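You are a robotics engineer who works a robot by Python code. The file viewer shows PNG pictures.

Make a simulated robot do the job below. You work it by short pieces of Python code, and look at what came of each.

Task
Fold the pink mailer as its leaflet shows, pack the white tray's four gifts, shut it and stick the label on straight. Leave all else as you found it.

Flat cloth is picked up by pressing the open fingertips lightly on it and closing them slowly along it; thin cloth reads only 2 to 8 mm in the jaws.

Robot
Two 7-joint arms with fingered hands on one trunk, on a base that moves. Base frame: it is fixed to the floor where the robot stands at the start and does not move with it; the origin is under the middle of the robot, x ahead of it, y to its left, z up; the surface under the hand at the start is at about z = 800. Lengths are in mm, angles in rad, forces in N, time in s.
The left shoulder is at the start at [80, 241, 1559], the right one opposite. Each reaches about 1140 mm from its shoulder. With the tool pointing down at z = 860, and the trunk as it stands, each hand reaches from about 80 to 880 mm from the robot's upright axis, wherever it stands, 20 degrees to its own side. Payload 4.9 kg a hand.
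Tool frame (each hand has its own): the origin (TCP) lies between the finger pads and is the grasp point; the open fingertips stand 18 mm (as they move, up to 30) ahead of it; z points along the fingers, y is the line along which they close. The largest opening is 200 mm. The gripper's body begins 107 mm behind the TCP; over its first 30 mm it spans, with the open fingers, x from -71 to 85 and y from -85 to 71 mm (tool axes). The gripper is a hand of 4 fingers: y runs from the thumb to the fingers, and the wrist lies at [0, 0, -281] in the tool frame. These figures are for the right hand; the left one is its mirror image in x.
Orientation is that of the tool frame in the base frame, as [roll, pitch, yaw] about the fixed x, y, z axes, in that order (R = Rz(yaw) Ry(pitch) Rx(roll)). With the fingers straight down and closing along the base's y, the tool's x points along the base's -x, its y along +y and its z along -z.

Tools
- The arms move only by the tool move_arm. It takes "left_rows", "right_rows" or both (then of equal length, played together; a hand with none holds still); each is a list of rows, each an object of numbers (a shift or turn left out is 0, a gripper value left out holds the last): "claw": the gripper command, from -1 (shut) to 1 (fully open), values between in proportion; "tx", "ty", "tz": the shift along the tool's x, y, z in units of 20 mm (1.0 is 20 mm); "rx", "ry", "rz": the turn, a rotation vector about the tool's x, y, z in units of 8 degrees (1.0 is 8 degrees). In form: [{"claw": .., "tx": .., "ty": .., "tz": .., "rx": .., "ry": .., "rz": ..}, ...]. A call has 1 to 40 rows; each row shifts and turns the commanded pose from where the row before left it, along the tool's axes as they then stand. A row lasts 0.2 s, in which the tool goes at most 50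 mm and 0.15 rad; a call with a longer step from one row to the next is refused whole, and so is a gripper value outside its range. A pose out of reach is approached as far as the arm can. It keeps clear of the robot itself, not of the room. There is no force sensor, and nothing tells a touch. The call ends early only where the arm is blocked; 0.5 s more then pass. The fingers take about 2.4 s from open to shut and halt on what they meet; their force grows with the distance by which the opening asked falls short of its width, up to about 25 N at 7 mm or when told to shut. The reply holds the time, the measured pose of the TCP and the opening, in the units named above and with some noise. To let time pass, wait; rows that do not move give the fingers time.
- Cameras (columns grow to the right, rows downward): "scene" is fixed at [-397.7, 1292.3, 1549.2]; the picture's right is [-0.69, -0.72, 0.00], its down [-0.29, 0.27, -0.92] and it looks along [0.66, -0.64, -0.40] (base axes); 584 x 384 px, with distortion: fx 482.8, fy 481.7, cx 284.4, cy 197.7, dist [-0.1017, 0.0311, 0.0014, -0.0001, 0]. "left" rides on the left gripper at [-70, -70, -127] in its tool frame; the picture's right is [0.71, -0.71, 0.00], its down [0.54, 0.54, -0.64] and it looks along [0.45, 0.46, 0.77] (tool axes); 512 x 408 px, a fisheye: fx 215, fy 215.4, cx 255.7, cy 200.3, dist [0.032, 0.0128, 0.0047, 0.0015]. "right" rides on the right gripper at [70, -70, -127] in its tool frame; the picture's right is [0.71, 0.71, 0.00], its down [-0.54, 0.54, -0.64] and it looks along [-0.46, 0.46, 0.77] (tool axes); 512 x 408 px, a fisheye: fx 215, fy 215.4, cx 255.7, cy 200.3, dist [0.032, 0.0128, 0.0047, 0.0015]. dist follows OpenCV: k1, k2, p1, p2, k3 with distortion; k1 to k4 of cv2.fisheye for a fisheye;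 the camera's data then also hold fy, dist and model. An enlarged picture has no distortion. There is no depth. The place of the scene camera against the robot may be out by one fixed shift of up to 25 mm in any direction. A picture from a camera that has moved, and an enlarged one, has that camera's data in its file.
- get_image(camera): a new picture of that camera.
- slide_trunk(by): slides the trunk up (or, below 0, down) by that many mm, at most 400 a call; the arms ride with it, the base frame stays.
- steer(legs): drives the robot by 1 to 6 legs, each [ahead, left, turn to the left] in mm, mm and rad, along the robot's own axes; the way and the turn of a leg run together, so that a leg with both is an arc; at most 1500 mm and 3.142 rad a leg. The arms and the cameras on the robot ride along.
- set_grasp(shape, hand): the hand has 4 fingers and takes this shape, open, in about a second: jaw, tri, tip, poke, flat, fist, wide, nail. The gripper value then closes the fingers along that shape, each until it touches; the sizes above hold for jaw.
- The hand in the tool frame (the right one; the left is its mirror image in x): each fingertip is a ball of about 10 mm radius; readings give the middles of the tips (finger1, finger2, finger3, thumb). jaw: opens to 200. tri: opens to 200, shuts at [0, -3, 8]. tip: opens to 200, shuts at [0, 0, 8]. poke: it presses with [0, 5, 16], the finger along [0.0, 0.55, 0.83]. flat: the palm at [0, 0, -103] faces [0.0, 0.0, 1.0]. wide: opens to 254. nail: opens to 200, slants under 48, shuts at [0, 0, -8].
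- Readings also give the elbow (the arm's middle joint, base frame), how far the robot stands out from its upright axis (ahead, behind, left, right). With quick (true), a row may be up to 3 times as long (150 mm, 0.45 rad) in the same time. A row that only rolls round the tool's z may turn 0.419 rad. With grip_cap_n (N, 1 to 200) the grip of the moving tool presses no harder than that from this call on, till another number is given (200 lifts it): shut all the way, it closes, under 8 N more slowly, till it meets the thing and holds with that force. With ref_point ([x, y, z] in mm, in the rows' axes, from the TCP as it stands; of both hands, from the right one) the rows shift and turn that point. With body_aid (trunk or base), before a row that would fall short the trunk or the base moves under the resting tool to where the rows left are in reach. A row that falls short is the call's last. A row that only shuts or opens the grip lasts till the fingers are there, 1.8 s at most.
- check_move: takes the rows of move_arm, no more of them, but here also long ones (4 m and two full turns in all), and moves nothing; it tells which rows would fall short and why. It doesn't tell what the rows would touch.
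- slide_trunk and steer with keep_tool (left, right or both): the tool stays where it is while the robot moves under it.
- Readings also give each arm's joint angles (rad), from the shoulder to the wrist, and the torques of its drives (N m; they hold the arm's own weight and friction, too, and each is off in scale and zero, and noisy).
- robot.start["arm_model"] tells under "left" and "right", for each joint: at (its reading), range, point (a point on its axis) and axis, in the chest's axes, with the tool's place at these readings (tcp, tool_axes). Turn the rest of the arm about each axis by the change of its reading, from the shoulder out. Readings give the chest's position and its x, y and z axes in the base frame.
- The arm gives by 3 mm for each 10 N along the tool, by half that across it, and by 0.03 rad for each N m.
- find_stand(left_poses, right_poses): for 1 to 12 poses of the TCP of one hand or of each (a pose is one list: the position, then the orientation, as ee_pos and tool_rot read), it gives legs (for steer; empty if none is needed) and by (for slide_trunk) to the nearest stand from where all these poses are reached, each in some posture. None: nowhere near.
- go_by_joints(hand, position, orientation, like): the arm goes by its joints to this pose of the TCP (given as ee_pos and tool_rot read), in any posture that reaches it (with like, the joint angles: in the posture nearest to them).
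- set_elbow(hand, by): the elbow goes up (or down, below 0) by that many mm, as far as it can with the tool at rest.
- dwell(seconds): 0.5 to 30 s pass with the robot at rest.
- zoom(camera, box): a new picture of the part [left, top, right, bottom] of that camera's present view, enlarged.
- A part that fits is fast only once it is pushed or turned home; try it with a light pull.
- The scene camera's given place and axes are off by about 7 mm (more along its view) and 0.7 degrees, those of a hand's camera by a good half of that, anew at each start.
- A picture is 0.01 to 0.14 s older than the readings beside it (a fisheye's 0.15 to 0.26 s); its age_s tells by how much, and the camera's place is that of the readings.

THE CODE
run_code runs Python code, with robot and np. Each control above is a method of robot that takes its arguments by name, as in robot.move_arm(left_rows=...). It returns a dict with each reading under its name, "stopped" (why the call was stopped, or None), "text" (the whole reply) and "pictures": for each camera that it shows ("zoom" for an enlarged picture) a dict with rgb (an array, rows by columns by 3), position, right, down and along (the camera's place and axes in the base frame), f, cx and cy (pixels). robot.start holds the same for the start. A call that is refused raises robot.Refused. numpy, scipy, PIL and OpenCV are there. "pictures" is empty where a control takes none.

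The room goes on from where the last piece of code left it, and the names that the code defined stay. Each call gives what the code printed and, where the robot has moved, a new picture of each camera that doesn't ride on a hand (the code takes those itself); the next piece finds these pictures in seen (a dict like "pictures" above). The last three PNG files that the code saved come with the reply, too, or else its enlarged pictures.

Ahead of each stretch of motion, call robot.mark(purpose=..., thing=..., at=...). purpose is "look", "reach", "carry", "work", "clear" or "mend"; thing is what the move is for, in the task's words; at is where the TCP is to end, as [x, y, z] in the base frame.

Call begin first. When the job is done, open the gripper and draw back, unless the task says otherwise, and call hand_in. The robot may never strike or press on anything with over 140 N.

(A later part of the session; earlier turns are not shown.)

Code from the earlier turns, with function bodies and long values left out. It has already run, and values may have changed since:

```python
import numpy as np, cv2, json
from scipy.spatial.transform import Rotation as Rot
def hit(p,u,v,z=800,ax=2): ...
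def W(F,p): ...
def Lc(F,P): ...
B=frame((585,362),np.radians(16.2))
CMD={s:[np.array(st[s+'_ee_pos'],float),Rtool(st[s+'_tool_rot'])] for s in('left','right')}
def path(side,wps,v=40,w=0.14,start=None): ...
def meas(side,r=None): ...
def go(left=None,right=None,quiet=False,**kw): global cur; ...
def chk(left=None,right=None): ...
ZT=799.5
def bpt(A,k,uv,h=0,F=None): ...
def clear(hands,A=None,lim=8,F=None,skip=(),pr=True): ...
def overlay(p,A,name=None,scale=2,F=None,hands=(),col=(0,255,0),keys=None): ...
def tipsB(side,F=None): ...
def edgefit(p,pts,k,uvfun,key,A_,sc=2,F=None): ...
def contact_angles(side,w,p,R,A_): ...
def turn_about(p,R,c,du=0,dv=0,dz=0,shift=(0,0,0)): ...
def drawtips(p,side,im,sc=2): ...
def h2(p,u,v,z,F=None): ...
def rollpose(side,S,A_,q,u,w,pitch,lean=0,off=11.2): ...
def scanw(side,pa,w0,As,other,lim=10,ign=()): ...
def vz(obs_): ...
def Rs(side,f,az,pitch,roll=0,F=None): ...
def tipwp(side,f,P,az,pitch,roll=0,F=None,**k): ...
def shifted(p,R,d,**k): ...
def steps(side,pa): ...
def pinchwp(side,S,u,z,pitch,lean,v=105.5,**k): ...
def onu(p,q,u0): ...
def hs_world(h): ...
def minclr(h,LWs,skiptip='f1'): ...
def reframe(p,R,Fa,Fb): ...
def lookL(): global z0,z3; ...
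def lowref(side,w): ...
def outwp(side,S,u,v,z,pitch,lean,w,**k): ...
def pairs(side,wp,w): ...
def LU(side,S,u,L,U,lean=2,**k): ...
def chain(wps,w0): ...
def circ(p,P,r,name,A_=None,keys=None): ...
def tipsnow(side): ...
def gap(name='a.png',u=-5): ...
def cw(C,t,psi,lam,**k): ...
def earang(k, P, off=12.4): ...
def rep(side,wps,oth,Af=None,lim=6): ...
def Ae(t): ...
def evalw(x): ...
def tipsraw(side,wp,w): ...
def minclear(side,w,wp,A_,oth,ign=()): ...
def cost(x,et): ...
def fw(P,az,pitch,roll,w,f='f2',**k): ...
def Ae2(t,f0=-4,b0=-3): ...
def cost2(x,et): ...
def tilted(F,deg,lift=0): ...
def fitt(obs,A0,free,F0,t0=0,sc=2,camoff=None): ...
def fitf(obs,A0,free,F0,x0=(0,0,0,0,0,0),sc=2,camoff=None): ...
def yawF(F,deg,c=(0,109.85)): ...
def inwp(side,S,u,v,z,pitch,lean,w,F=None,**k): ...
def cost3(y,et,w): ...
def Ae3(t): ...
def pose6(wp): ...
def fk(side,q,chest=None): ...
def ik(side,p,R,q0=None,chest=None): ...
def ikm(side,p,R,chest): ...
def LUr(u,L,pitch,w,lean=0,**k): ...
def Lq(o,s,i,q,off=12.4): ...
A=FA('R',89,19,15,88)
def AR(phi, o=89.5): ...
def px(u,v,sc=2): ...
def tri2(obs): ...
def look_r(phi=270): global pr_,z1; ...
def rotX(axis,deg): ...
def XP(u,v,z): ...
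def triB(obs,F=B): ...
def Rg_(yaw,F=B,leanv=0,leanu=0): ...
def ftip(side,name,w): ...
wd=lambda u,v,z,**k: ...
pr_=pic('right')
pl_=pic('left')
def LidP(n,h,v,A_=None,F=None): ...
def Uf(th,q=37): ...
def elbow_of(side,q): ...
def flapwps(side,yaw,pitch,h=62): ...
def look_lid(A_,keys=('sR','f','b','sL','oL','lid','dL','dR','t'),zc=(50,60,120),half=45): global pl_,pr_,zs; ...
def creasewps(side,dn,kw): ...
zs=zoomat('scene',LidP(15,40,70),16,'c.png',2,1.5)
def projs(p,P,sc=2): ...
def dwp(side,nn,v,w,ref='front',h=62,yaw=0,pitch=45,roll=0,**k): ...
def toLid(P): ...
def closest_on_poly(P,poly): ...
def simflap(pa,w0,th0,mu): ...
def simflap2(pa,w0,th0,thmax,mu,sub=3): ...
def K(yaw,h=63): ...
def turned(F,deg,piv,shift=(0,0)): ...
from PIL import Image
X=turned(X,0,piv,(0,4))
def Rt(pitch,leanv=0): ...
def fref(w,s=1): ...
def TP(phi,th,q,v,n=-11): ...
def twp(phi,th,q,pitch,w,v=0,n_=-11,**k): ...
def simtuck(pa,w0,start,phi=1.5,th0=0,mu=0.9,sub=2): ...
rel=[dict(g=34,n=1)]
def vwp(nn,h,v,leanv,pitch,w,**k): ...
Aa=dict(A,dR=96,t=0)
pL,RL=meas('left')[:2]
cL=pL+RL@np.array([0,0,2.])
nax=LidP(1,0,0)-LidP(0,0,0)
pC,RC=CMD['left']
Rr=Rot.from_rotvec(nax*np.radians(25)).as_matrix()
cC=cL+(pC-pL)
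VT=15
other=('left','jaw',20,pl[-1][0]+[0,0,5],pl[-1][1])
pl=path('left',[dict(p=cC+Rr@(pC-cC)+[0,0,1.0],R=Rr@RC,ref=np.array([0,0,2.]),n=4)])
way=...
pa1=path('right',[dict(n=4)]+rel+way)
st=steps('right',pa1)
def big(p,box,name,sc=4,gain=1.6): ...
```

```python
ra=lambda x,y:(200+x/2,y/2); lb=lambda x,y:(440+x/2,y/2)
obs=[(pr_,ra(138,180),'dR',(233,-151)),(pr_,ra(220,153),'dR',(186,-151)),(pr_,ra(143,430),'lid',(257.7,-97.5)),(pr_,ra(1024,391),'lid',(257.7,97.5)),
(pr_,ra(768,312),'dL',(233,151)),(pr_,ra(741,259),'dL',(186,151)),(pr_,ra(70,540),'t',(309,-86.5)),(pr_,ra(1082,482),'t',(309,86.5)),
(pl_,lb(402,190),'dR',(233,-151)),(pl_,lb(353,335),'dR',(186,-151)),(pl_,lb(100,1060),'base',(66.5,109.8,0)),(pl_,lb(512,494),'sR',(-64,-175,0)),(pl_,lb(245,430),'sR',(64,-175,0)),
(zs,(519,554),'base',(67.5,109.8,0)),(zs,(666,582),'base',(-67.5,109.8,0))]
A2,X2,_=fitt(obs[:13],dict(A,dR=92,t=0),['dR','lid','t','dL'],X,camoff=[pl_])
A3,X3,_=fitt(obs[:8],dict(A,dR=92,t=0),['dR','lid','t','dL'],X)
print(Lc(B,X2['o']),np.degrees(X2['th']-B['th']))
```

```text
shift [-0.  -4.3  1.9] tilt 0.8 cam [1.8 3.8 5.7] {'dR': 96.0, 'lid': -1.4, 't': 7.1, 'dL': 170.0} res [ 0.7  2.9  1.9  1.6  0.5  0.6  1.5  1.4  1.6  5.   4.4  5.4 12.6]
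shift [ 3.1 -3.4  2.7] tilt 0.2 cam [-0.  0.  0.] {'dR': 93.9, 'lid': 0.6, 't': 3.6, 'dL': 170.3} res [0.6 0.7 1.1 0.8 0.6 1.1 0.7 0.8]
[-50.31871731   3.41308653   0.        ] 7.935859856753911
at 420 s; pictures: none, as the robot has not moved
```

```python
X=X3; A.update(lid=0.8,dR=94,dL=172,t=0)
push=[twp(0.8,th,q,pt,62,VT,n=1) for th,q,pt in ((-8,53,85),(5,52,85),(17,50.5,85),(30,48,85),(43,45,85),(56,42,84),(69,39,82),(82,36,80),(94,33.5,78),(105,31.5,76))]
pa2=path('right',push); print(steps('right',pa2))
print(simtuck(pa2,62,CMD['right'],phi=0.8,th0=3))
other=('left','jaw',15,meas('left')[0],meas('left')[1])
scanw('right',pa2,62,[dict(A,t=t) for t in (0,12,20,30,43,56,69,82,94,105)],other,lim=5)
print([[x for x in clear([other],dict(A,t=t),lim=25,pr=False) if x[2]=='t'] for t in (90,100,105)])
pl=path('left',[dict(p=CMD['left'][0]+[0,0,-3],n=1)])
robot.mark(purpose='work',thing='tuck flap of the pink mailer',at=pa2[-1][0].tolist())
go(pl,pa2[:6])
look_lid(dict(A,t=56),zc=(50,0,120),half=110)
```

```text
[(7, np.float64(2.7)), (12, np.float64(0.0)), (11, np.float64(0.0)), (11, np.float64(0.0)), (11, np.float64(0.0)), (10, np.float64(1.0)), (9, np.float64(2.0)), (8, np.float64(2.0)), (6, np.float64(2.0)), (5, np.float64(2.0))]
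[(7, 'f1.dist', 57, 0.8, -0.3, 2.1), (12, 'f1.dist', 57, 1.1, -0.2, 2.1), (17, 'f1.dist', 57, 1.3, -0.2, 0.9), (22, 'f1.dist', 57, 1.4, -0.0, 1.5), (28, 'f1.dist', 57, 1.6, -0.0, 0.2), (33, 'f1.dist', 56, 2.2, -0.5, 0.8), (38, 'f1.tip', 45, 0.7, 3.0, 0.1), (46, 'f1.tip', 44, 3.4, -0.0, 0.5), (52, 'f1.tip', 42, -0.0, 4.0, 0.1), (58, 'f1.tip', 41, 4.3, 1.0, 0.5), (65, 'f1.tip', 39, -1.2, 4.9, 0.1), (72, 'th.tip', 37, 4.9, 2.4, 0.4), (78, 'th.tip', 36, -2.8, 5.6, 0.1), (85, 'f1.tip', 34, 5.3, 4.3, 0.4), (91, 'th.tip', 33, 5.3, 5.4, 0.1), (97, 'th.tip', 32, 5.1, 6.4, 0.5), (102, 'th.tip', 31, 4.9, 7.5, 0.3), (108, 'th.tip', 30, 4.4, 8.6, 0.6)]
0 62 [(0.1, 'r:f1.dist', 't')]
1 62 [(1.8, 'r:f1.dist', 't')]
2 62 [(0.1, 'r:f1.dist', 't')]
3 62 [(-1.1, 'r:f1.dist', 't')]
4 62 [(-0.2, 'r:f1.tip', 't')]
5 62 [(-0.2, 'r:f1.tip', 't')]
6 62 [(-0.1, 'r:th.tip', 't')]
7 62 [(-0.1, 'r:f1.tip', 't')]
8 62 [(-0.1, 'r:f1.tip', 't')]
9 62 [(-0.2, 'r:th.tip', 't')]
[[(15.6, 'l:th.prox', 't')], [(10.5, 'l:th.prox', 't')], [(8.3, 'l:th.prox', 't')]]
t 421.3 stopped: None
left B [ 10.4  98.8 910.6] err [-1.3  1.1  2.3] [ 0.3 -0.7 -0.8] w 29.3 tips [[-13.7, -2.0, 2.4], [-5.9, 9.9, 0.4], [7.6, -2.7, -0.4], [-0.2, -13.8, 2.4]] 
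    q [-1.614, -0.365, 1.693, 1.271, 1.604, -1.48, 0.705] tq [-0.93, -14.06, 6.11, 6.38, -0.59, 1.71, 0.78] elbow [-425.  272. 1143.]
right B [  30.1   33.4 1038. ] err [-0.6  1.7  1.2] [-0.1  0.2 -0.1] w 61.9 tips [[40.3, 0.3, 6.8], [-0.5, 41.6, 8.3], [-41.2, 0.1, 8.0], [-0.6, -39.1, 7.9]] 
    q [-0.494, 0.457, -0.281, 1.585, 0.07, -1.939, -0.155] tq [-1.05, 21.9, 1.76, 10.7, -0.4, -0.76, 0.15] elbow [-272. -250. 1174.]
[[ 81.2  79.2 119.5]
 [ 81.8  86.  106.9]
 [ 63.5  85.4 109. ]
 [ 63.3  78.1 120.7]]
[[ 53.5  45.6 228.9]
 [111.4  45.8 233.2]
 [110.7 -12.3 233.5]
 [ 54.5 -11.2 227.9]]
at 422 s; pictures: scene, a.png, b.png, c.png
```

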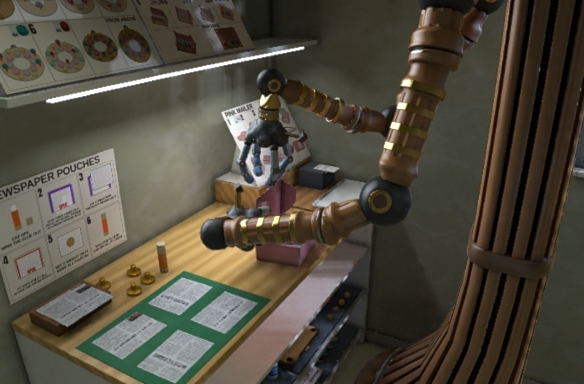

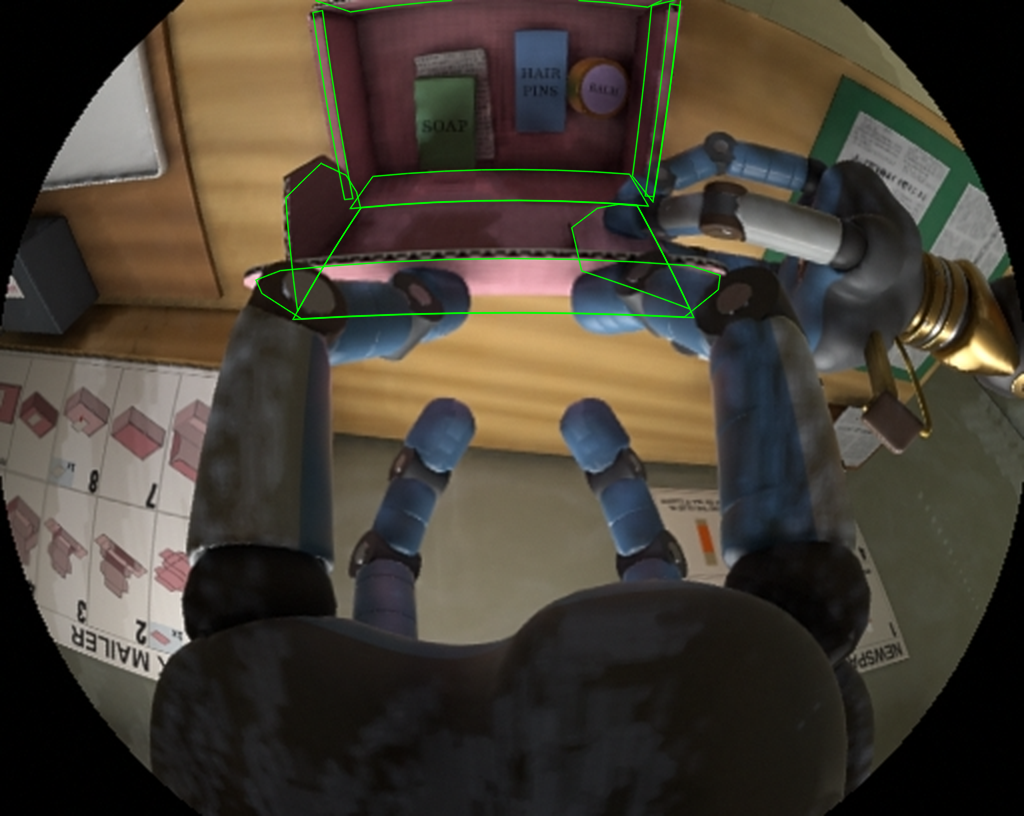

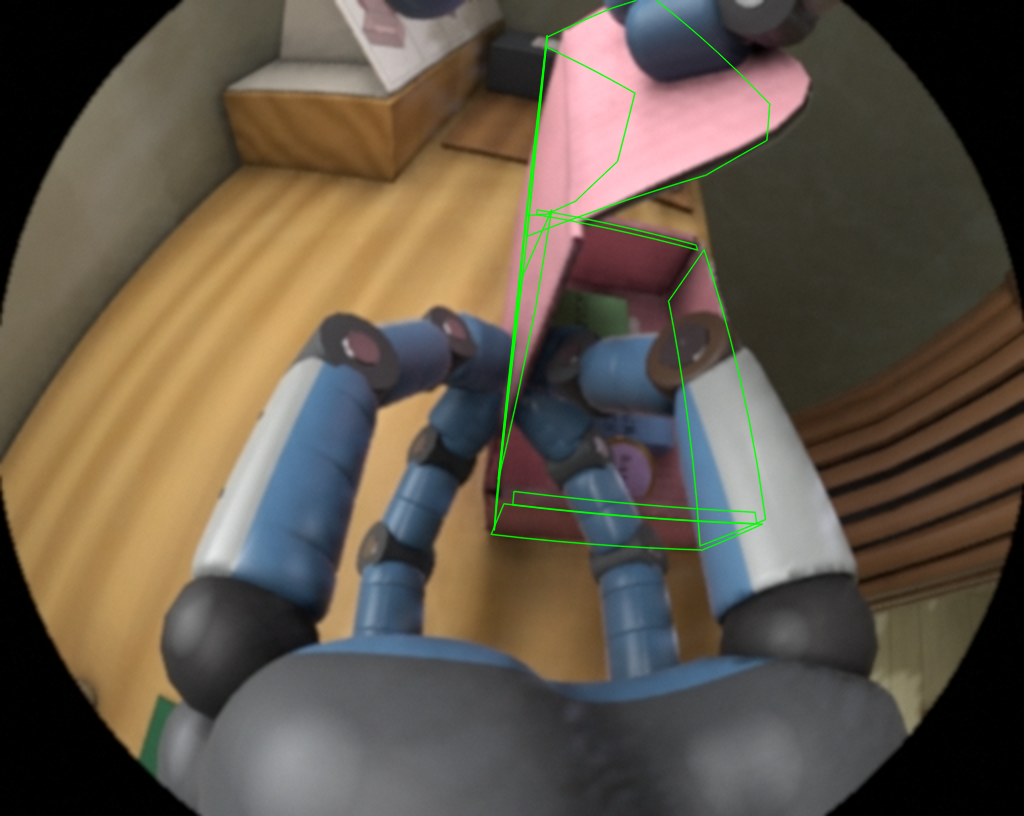

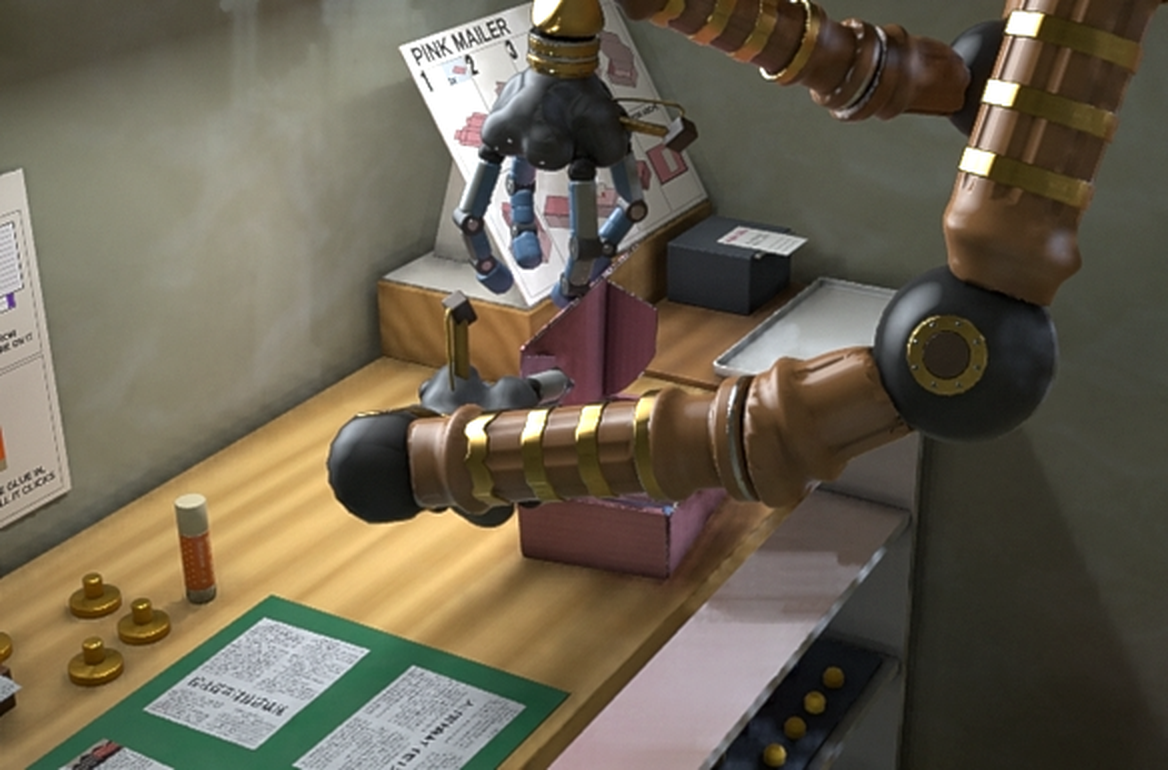

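```python
obs=[(pr_,(285,180),'dR',(233,-151)),(pr_,(322,157),'dR',(186,-151)),(pr_,(312,6),'sR',(-64,-172,0)),(pr_,(680,4),'sL',(-64,172,0)),(pr_,(246,279),'t',(309,-86.5)),(pr_,(724,271),'t',(309,86.5)),
(pr_,(374,176),'base',(65,-101,2.3)),(pr_,(357,12),'base',(-65,-101,2.3)),
(pl_,(579,230),'lid',(257.7,97.5)),(pl_,(809,85),'t',(309,86.5)),(pl_,(490,531),'base',(66.5,109.8,0))]
A2,X2,_=fitt(obs,dict(A,t=50),['lid','t','b'],X,camoff=[pl_])
A3,X3,_=fitt(obs,dict(A,t=50),['lid','t'],X,camoff=[pl_])
overlay(pr_,A3,'a.png',F=X3,keys=['sR','f','b','sL','oL','lid','dR','t'])
def toT(P,A_,F):
    o=bpt(A_,'t',(257.7,0),0,F); return np.array([(P-o)@(bpt(A_,'t',(258.7,0),0,F)-o),(P-o)@(bpt(A_,'t',(257.7,0),1,F)-o)])
tp=W(X,tipsB('right',X))
print([toT(t,A3,X3).round(1) for t in tp],[toT(t,A2,X2).round(1) for t in tp])
```

```text
shift [-0.3 -0.9 -0.4] tilt 0.2 cam [-1.1 -0.3 -7.2] {'lid': 8.3, 't': 41.9, 'b': 83.0} res [0.7 1.  2.7 1.2 1.1 1.4 2.  1.8 1.  0.4 1. ]
shift [-0.2 -0.7 -0.3] tilt 0.2 cam [-1.  -0.1 -7.1] {'lid': 4.5, 't': 43.6} res [0.3 1.7 2.9 1.2 0.9 1.6 2.  1.6 1.2 0.6 1. ]
[array([ 39.1, -12.3]), array([  2.2, -57.2]), array([  2.7, -57.1]), array([ 37.4, -12.6])] [array([ 39.2, -12.4]), array([  2.7, -57.6]), array([  3.1, -57.5]), array([ 37.5, -12.7])]
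at 422 s; pictures: a.png
```

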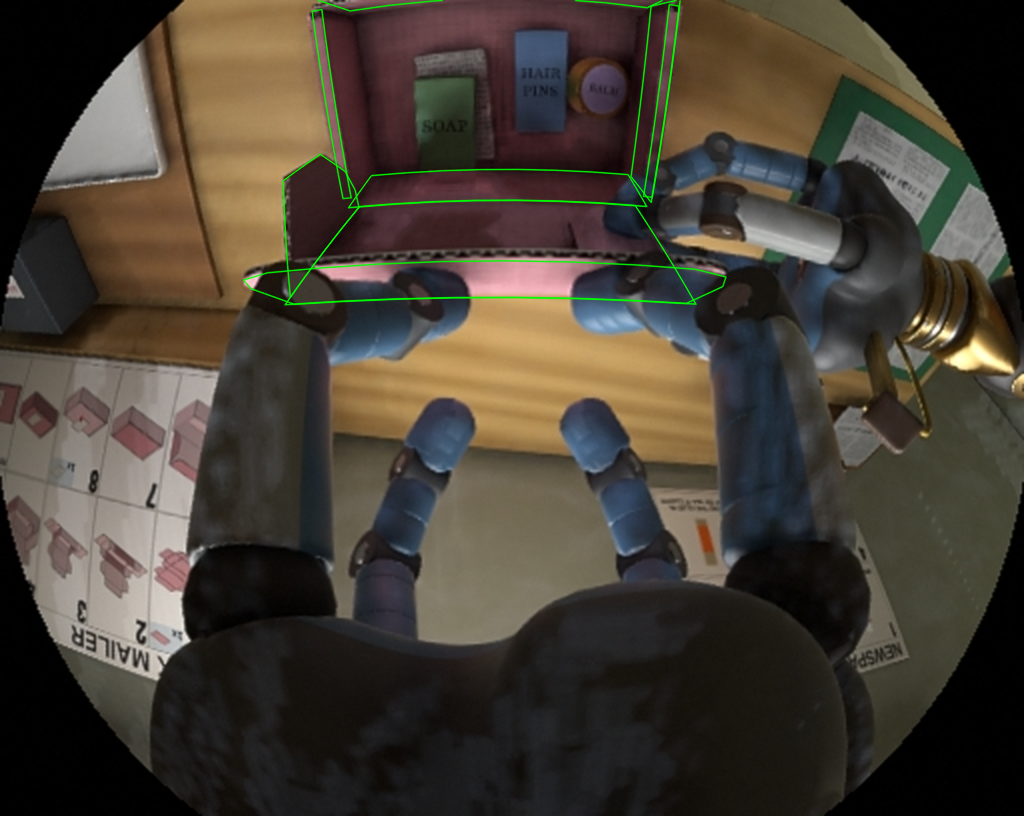

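```python
X=X3; A.update(lid=4.0,t=44)
push=[twp(4.0,th,q,pt,62,VT,n_=-12.2,n=1) for th,q,pt in ((57,37,81),(70,35,77),(83,33,73),(95,31.5,70),(107,30.5,68))]
pa2=path('right',push); print(steps('right',pa2))
other=('left','jaw',15,meas('left')[0],meas('left')[1])
scanw('right',pa2,62,[dict(A,t=t) for t in (57,70,83,95,107)],other,lim=0)
print([[x for x in clear([other],dict(A,t=t),lim=25,pr=False) if x[2]=='t'] for t in (90,100,105)])
chk(None,pa2)
robot.mark(purpose='work',thing='tuck flap of the pink mailer',at=pa2[-1][0].tolist())
go(None,pa2)
look_lid(dict(A,t=103),zc=(50,0,120),half=110)
```

```text
[(6, np.float64(3.0)), (7, np.float64(4.0)), (7, np.float64(4.0)), (6, np.float64(3.0)), (6, np.float64(2.0))]
0 62 []
1 62 []
2 62 []
3 62 []
4 62 []
[[(14.8, 'l:th.prox', 't')], [(9.7, 'l:th.prox', 't')], [(7.6, 'l:th.prox', 't')]]
every row is in reach
right fingertips at the last pose, as now bent (base frame): [[556.0, 407.0, 994.0], [605.0, 431.0, 1015.0], [629.0, 378.0, 1015.0], [581.0, 358.0, 994.0]]
t 423.0 stopped: None
left B [ 10.9  99.6 911.2] err [-0.7  1.9  2.9] [-0.1 -0.3 -0.7] w 28.4 tips [[-14.5, -1.7, 2.9], [-7.4, 10.2, 0.4], [7.6, -2.7, -0.4], [-0.2, -13.8, 2.4]] 
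    q [-1.62, -0.367, 1.698, 1.265, 1.609, -1.478, 0.709] tq [-1.39, -14.06, 5.01, 6.57, -0.54, 0.65, 0.53] elbow [-423.  272. 1145.]
right B [  12.4   28.  1013.3] err [-1.2  0.1  0.3] [-0.   0.2  0.3] w 62.0 tips [[42.2, -1.1, 8.7], [-0.5, 41.6, 8.3], [-41.2, 0.1, 8.0], [-0.8, -43.4, 9.1]] 
    q [-0.483, 0.258, -0.365, 1.772, -0.15, -1.716, -0.131] tq [-0.4, 19.98, 1.7, 12.74, -0.79, 0.21, 0.21] elbow [-346. -286. 1138.]
[[ 82.4  80.7 120.1]
 [ 83.5  87.7 108. ]
 [ 63.8  87.2 109.6]
 [ 63.8  79.9 121.4]]
[[ 37.3  44.2 194.4]
 [ 93.2  44.5 217.1]
 [ 92.9 -13.6 217.2]
 [ 38.2 -16.1 194.2]]
at 423 s; pictures: scene, a.png, b.png, c.png
```

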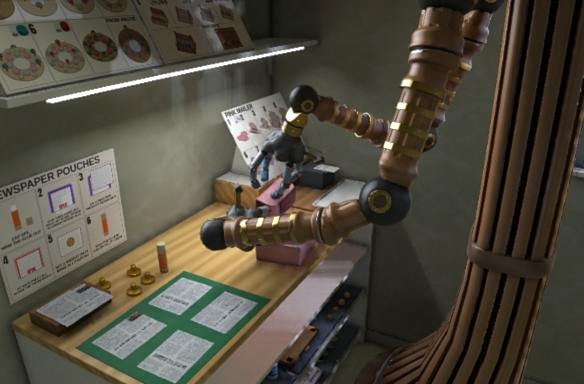

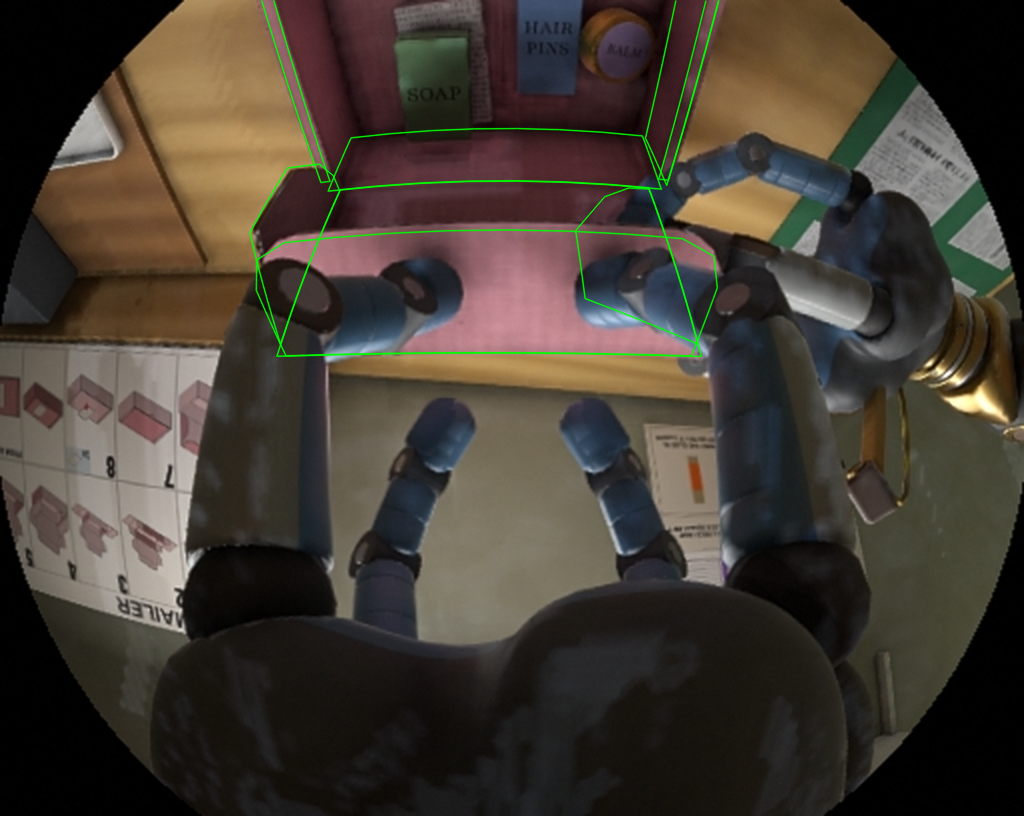

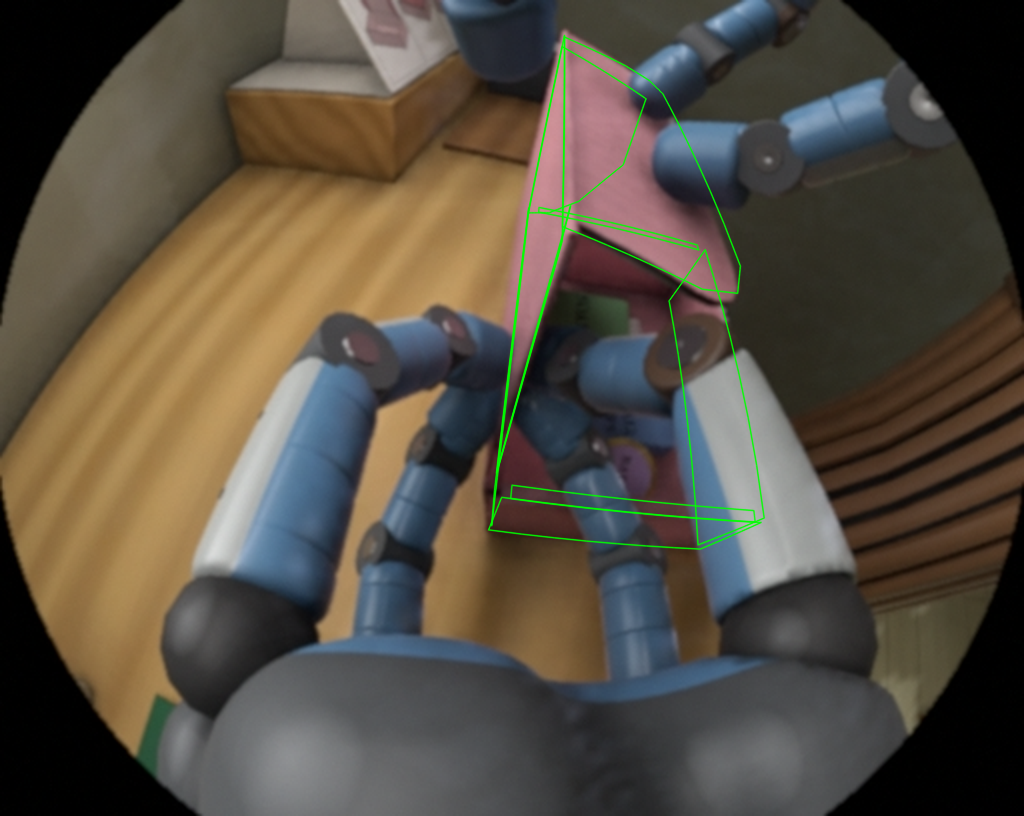

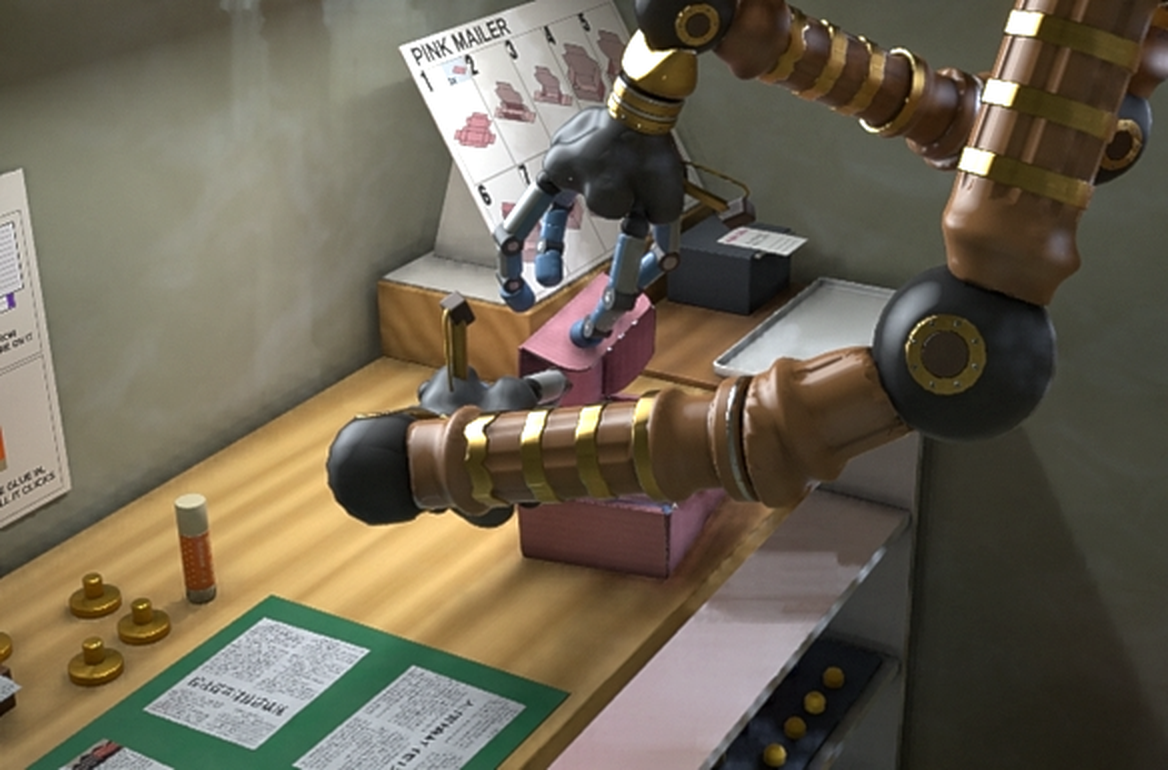

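```python
relax=[twp(3.5,th,q,pt,62,VT,n_=-12.4,n=1) for th,q,pt in ((88,34,71),(70,39,74),(56,44,77),(47,47,78))]
pa=path('right',relax)
A.update(lid=3.0)
kl=lambda pitch,h:dict(yaw=0,pitch=pitch,h=h)
w0=dwp('left',-12.5,80,20,ref='rear',**kl(20,56)); print((X['R'].T@(w0['p']-CMD['left'][0])).round(1),np.degrees((X['R'].T@Rot.from_matrix(w0['R']@CMD['left'][1].T).as_rotvec())).round(1))
rel=[dict(n=3),dict(p=CMD['left'][0]+[0,0,3],n=1),dict(g=34,n=1)]
for v_,w,pt,h in ((80,42,25,60),(84,50,31,63),(95,58,37,65),(112,64,43,66)):
    rel.append(dwp('left',-12.5,v_,w,ref='rear',g=w,n=1,**kl(pt,h)))
way=chain([inwp('left','L',30,128,118,50,0,84,g=84,n=2),inwp('left','L',-4,118,92,58,0,110,g=110,n=2)],64)
pl=path('left',rel+way); print(steps('left',pl))
other=('right','jaw',62,pa[-1][0],pa[-1][1])
scanw('left',pl[4:],30,[dict(A,t=54,dL=d) for d in (165,145,132,112,95,95,95,95,95)],other,lim=12)
chk(pl,pa)
pin=inwp('left','L',-4,111.5,76.5,58,0,110)
for phi,th in ((3,54),(30,60),(50,80),(65,100),(75,98),(85,92),(94.5,85)):
    print(phi,[x for x in clear([('left','jaw',110,pin['p'],pin['R'])],dict(A,lid=phi,t=th,dL=94),lim=14,pr=False) if x[2] in('lid','dL','t','table')])
print(ik('left',pin['p'],pin['R']))
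```

```text
[-1.   8.   0.9] [ 0.1 -6.7 -6. ]
[(0, np.float64(0.0)), (0, np.float64(0.0)), (0, np.float64(0.0)), (3, np.float64(0.0)), (0, np.float64(0.0)), (16, np.float64(10.5)), (8, np.float64(6.0)), (15, np.float64(6.0)), (20, np.float64(6.0)), (19, np.float64(3.6)), (19, np.float64(3.6)), (21, np.float64(4.0)), (21, np.float64(4.0))]
0 34 [(-2.9, 'l:th.tip', 'dL'), (4.7, 'l:f2.tip', 'lid')]
1 42 [(1.3, 'l:f1.tip', 'lid'), (1.4, 'l:f2.tip', 'dL'), (9.4, 'l:f3.dist', 'oL'), (9.4, 'l:f3.dist', 'sL'), (9.5, 'l:f3.dist', 'iL')]
2 50 [(1.3, 'l:f1.tip', 'lid'), (3.6, 'l:th.tip', 'dL'), (10.1, 'l:f3.tip', 'oL'), (10.1, 'l:f3.tip', 'sL'), (11.2, 'l:f3.tip', 'iL')]
3 58 [(1.3, 'l:f1.tip', 'lid'), (1.6, 'l:f1.tip', 'dL')]
4 64 [(7.4, 'l:th.tip', 'dL'), (8.0, 'l:f1.tip', 'lid')]
5 74 [(11.7, 'l:f1.tip', 'dL'), (11.7, 'l:f1.tip', 'lid')]
6 84 []
7 97 []
8 110 [(11.9, 'l:f1.tip', 'dL')]
every row is in reach
left fingertips at the last pose, as now bent (base frame): [[481.0, 491.0, 877.0], [478.0, 504.0, 872.0], [460.0, 498.0, 872.0], [463.0, 484.0, 876.0]]
right fingertips at the last pose, as now bent (base frame): [[563.0, 413.0, 1031.0], [616.0, 436.0, 1044.0], [640.0, 383.0, 1044.0], [588.0, 358.0, 1031.0]]
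3 [(5.5, 'l:f1.tip', 'dL')]
30 [(4.3, 'l:f1.tip', 'dL'), (8.1, 'l:f1.mid', 'lid')]
50 [(3.6, 'l:f1.tip', 'dL'), (5.0, 'l:f1.dist', 'lid')]
65 [(3.1, 'l:f1.tip', 'dL'), (3.4, 'l:f1.tip', 'lid'), (10.7, 'l:th.dist', 't')]
75 [(3.0, 'l:f1.tip', 'dL'), (3.0, 'l:f1.tip', 'lid'), (8.6, 'l:th.tip', 't')]
85 [(3.6, 'l:th.tip', 'dL'), (4.2, 'l:th.dist', 'lid'), (8.8, 'l:th.tip', 't')]
94.5 [(7.5, 'l:f1.tip', 'dL'), (7.5, 'l:f1.tip', 'lid'), (12.4, 'l:th.tip', 't')]
(array([-1.28919468, -0.57211417,  1.16000576,  1.70263728,  1.07392972, -1.33438469,  0.97369511]), np.float64(0.032640986398062455))
at 423 s; pictures: scene
```

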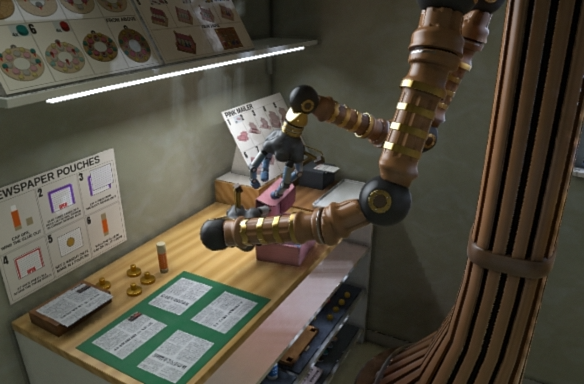

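```python
rel=[dict(n=2),dict(p=CMD['left'][0]+[0,0,3],n=1),dict(g=34,n=1)]
for v_,w,pt,h,n in ((79,42,25,60,2),(84,50,31,63,1),(95,58,37,65,1),(112,64,43,66,1)):
    rel.append(dwp('left',-12.5,v_,w,ref='rear',g=w,n=n,**kl(pt,h)))
way=chain([inwp('left','L',30,130,118,50,0,84,g=84,n=2),inwp('left','L',-4,116,88,58,0,110,g=110,n=2)],64)
pl=path('left',rel+way); st=steps('left',pl); assert max(s[1] for s in st)<8.5,st
robot.mark(purpose='reach',thing='left wall of the pink mailer, to hold it',at=pl[-1][0].tolist())
go(pl,pa)
look_lid(dict(A,t=54,dL=94),zc=(20,50,80),half=110)
```

```text
t 426.3 stopped: None
left B [-74.3 162.1 868.5] err [ 0.1  1.3 -1.4] [-0.  -0.2  0.3] w 107.5 tips [[-63.5, 0.6, 8.1], [-0.5, 64.0, 8.5], [62.3, 0.0, 7.7], [0.1, -64.3, 8.4]] 
    q [-1.182, -0.496, 1.171, 1.749, 1.002, -1.44, 0.935] tq [-1.06, -9.59, 8.13, 11.16, 1.05, 0.02, 0.33] elbow [-512.  308. 1157.]
right B [  25.4   29.5 1045.1] err [ 0.5 -0.1 -2. ] [-0.2 -0.   0.1] w 61.2 tips [[40.8, 0.3, 8.0], [-0.5, 41.6, 8.3], [-41.2, 0.1, 8.0], [-0.1, -39.5, 7.4]] 
    q [-0.487, 0.396, -0.314, 1.693, -0.007, -1.901, -0.148] tq [0.24, 25.5, 2.94, 14.14, -0.89, 0.17, 0.19] elbow [-297. -264. 1160.]
[[ 41.7 118.7  85.9]
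 [ 41.8 194.3  38.1]
 [-47.9 193.5  39. ]
 [-49.1 117.3  85.8]]
[[ 49.3  43.8 231.7]
 [106.5  43.9 243.6]
 [106.  -14.2 243.9]
 [ 50.  -13.3 232.7]]
at 426 s; pictures: scene, a.png, b.png, c.png
```

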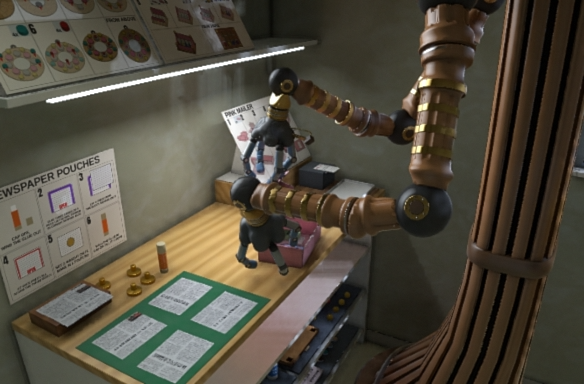

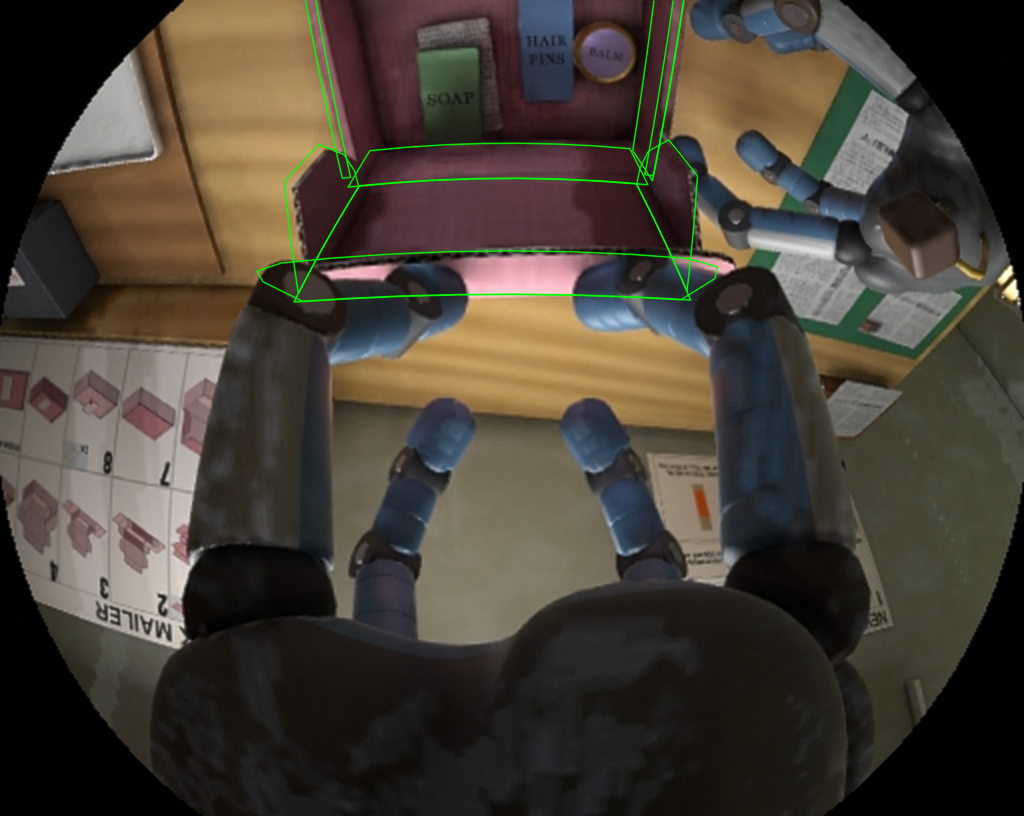

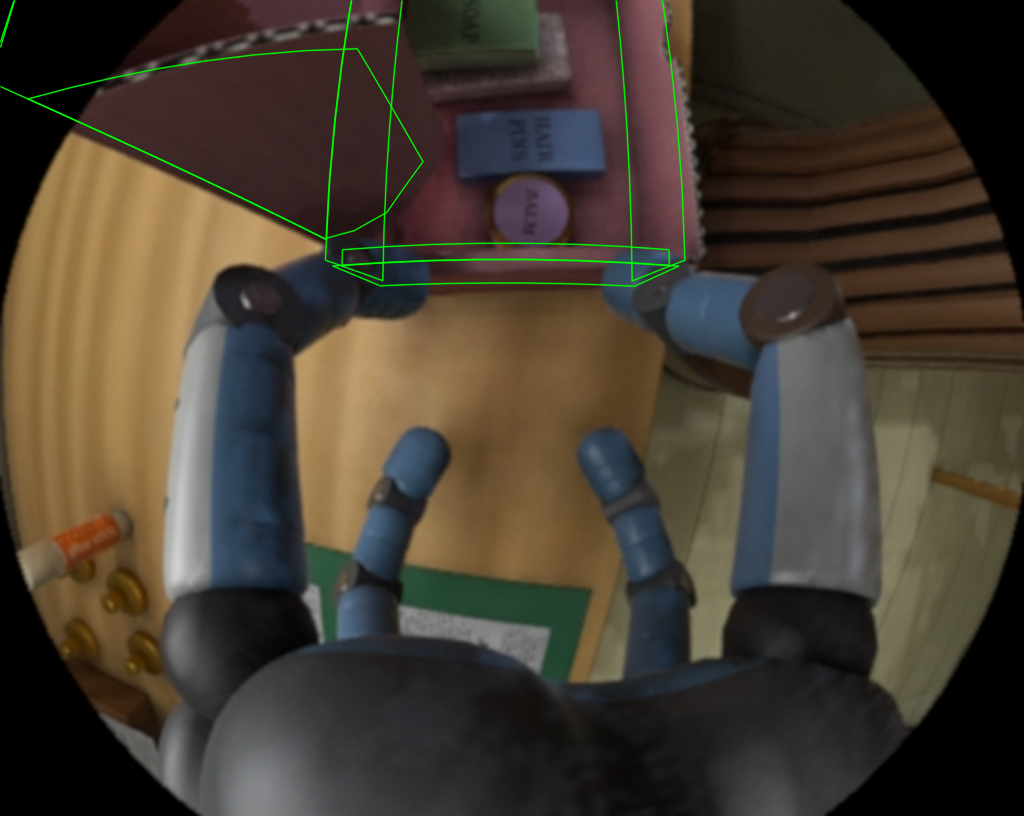

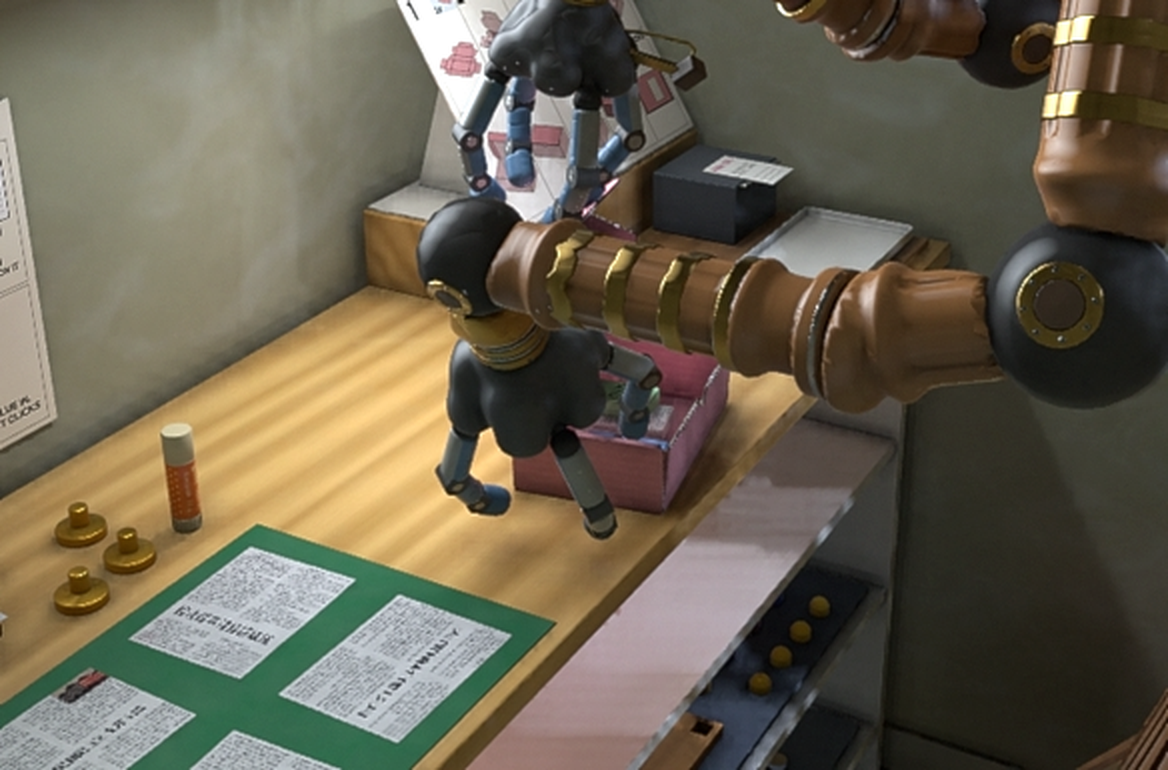

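```python
big(pr_,(240,0,840,320),'a.png',4,1.8)
big(pl_,(280,0,800,340),'b.png',4,2.0)
```

```text
at 426 s; pictures: a.png, b.png
```

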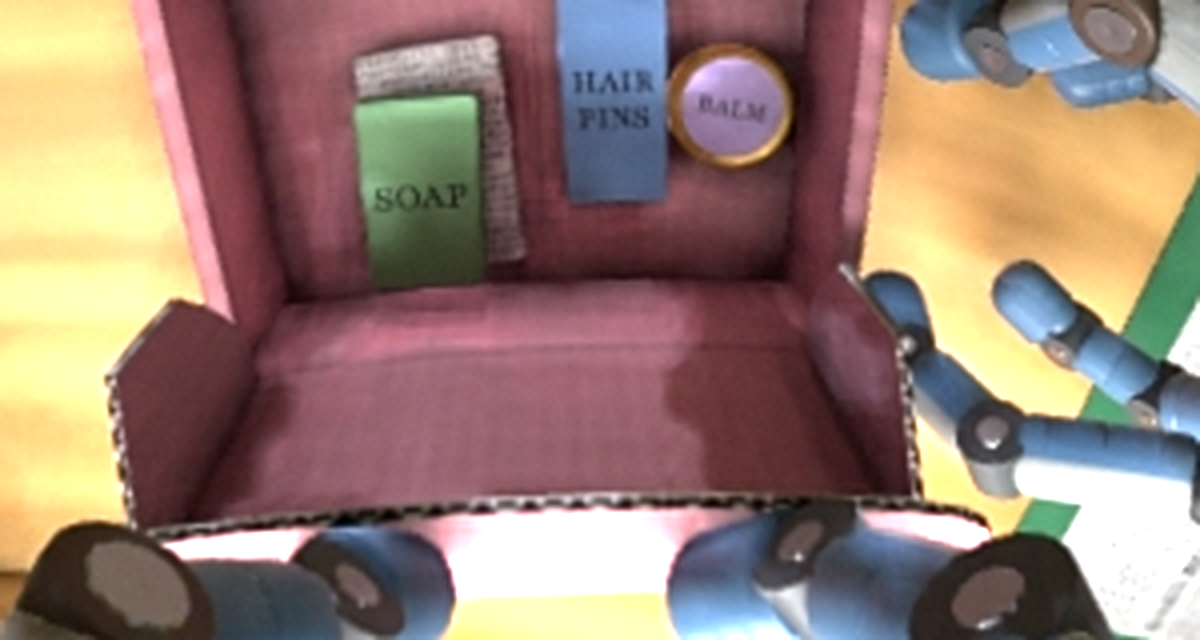

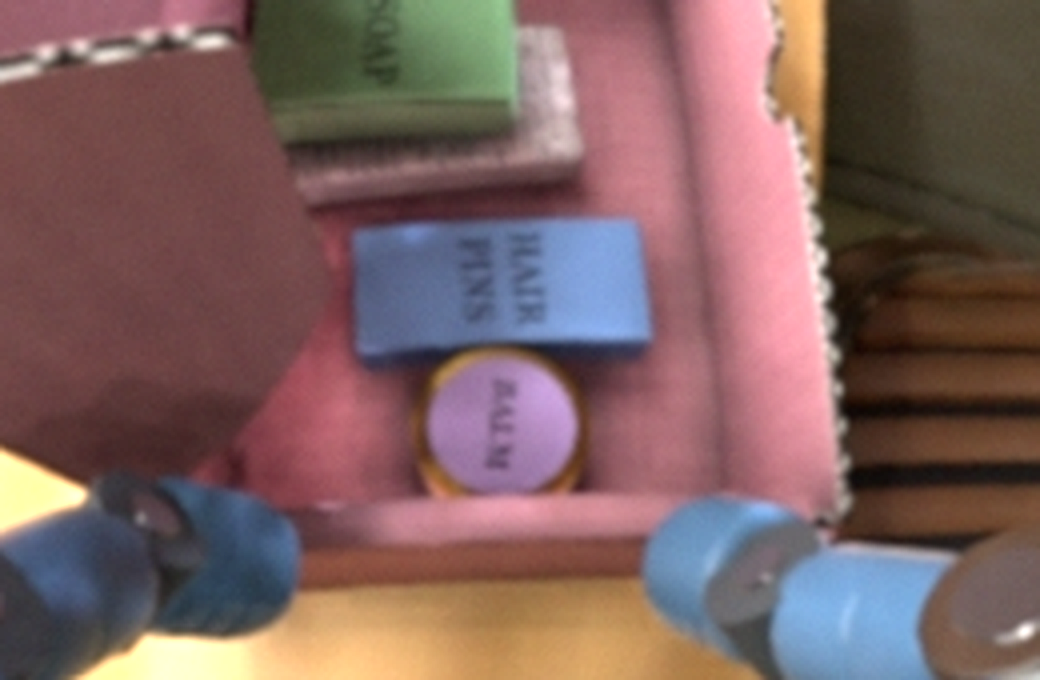

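```python
ra=lambda x,y:(240+x/2,y/2); lb=lambda x,y:(280+x/2,y/2)
obs=[(pr_,ra(110,378),'dR',(233,-151)),(pr_,ra(172,301),'dR',(186,-151)),(pr_,ra(906,346),'dL',(233,151)),(pr_,ra(842,266),'dL',(186,151)),(pr_,ra(986,530),'t',(309,86.5)),
(pr_,ra(286,302),'base',(65,-101,2.3)),(pr_,ra(785,282),'base',(65,101,2.3)),(pr_,ra(255,358),'lid',(129.7,-97.5)),
(pl_,lb(238,40),'dL',(233,151)),(pl_,lb(338,296),'dL',(186,151)),(pl_,lb(841,512),'f',(-129.5,106)),(pl_,lb(778,118),'f',(-129.5,16))]
A2,X2,_=fitt(obs[:8],dict(A,t=54,dL=98),['lid','t','dL','dR'],X)
A3,X3,_=fitt(obs[:11],dict(A,t=54,dL=98),['lid','t','dL','dR'],X,camoff=[pl_])
print(triB([(pr_,ra(735,104)),(pl_,lb(503,426))],X3))
for z in (20,25,30,35): print(z,Lc(X3,hit(pr_,*px(*ra(735,104)),ZT+z)).round(1),Lc(X3,hit(pl_,*px(*lb(503,426)),ZT+z)).round(1),'rim',Lc(X3,hit(pr_,*px(*ra(796,104)),ZT+z)).round(1))
for x,y in ((450,497),(600,495),(450,541),(600,540)): print(Lc(X3,hit(pl_,*px(*lb(x,y)),ZT+65.6)).round(1))
for x,y in ((450,586),(600,582)): print(Lc(X3,hit(pl_,*px(*lb(x,y)),ZT+0.5)).round(1))
for x,y in ((868,20),(892,20),(848,200),(872,200)): print('R',Lc(X3,hit(pr_,*px(*ra(x,y)),ZT+65.6)).round(1))
print(tipsB('left',X3)-[0,0,ZT])
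```

```text
shift [-3.   4.3  2.1] tilt 0.0 cam [-0.  0. -0.] {'lid': 1.1, 't': 53.8, 'dL': 102.6, 'dR': 92.5} res [0.3 1.4 0.9 1.3 0.4 2.  1.3 3.5]
shift [-2.7  3.9  2.3] tilt -0.1 cam [3.2 2.7 3.7] {'lid': 1.3, 't': 53.1, 'dL': 101.3, 'dR': 92.9} res [0.4 1.3 0.6 1.6 1.  1.6 1.2 3.8 0.9 1.6 1.1]
(array([ -6.2,  72.8, 819.1]), [0.5, 0.5])
20 [ -5.9  72.4 819.5] [ -6.6  73.2 819.5] rim [ -7.3  93.8 819.5]
25 [ -6.5  71.4 824.5] [ -6.3  74.8 824.5] rim [ -7.9  92.5 824.5]
30 [ -7.   70.5 829.5] [ -6.   76.3 829.5] rim [ -8.5  91.2 829.5]
35 [ -7.6  69.5 834.5] [ -5.8  77.9 834.5] rim [ -9.   89.9 834.5]
[  6.4 100.9 865.1]
[-21.8 101.1 865.1]
[  6.7 109.3 865.1]
[-21.4 109.7 865.1]
[  7.8 110.1 800. ]
[-31.5 110.  800. ]
R [-40.  101.4 865.1]
R [-40.9 108.6 865.1]
R [ 16.6 101.9 865.1]
R [ 15.9 109.8 865.1]
[[ 49.  113.   85.9]
 [ 52.  188.5  38.1]
 [-37.6 191.3  39. ]
 [-41.9 115.2  85.8]]
at 426 s; pictures: none, as the robot has not moved
```

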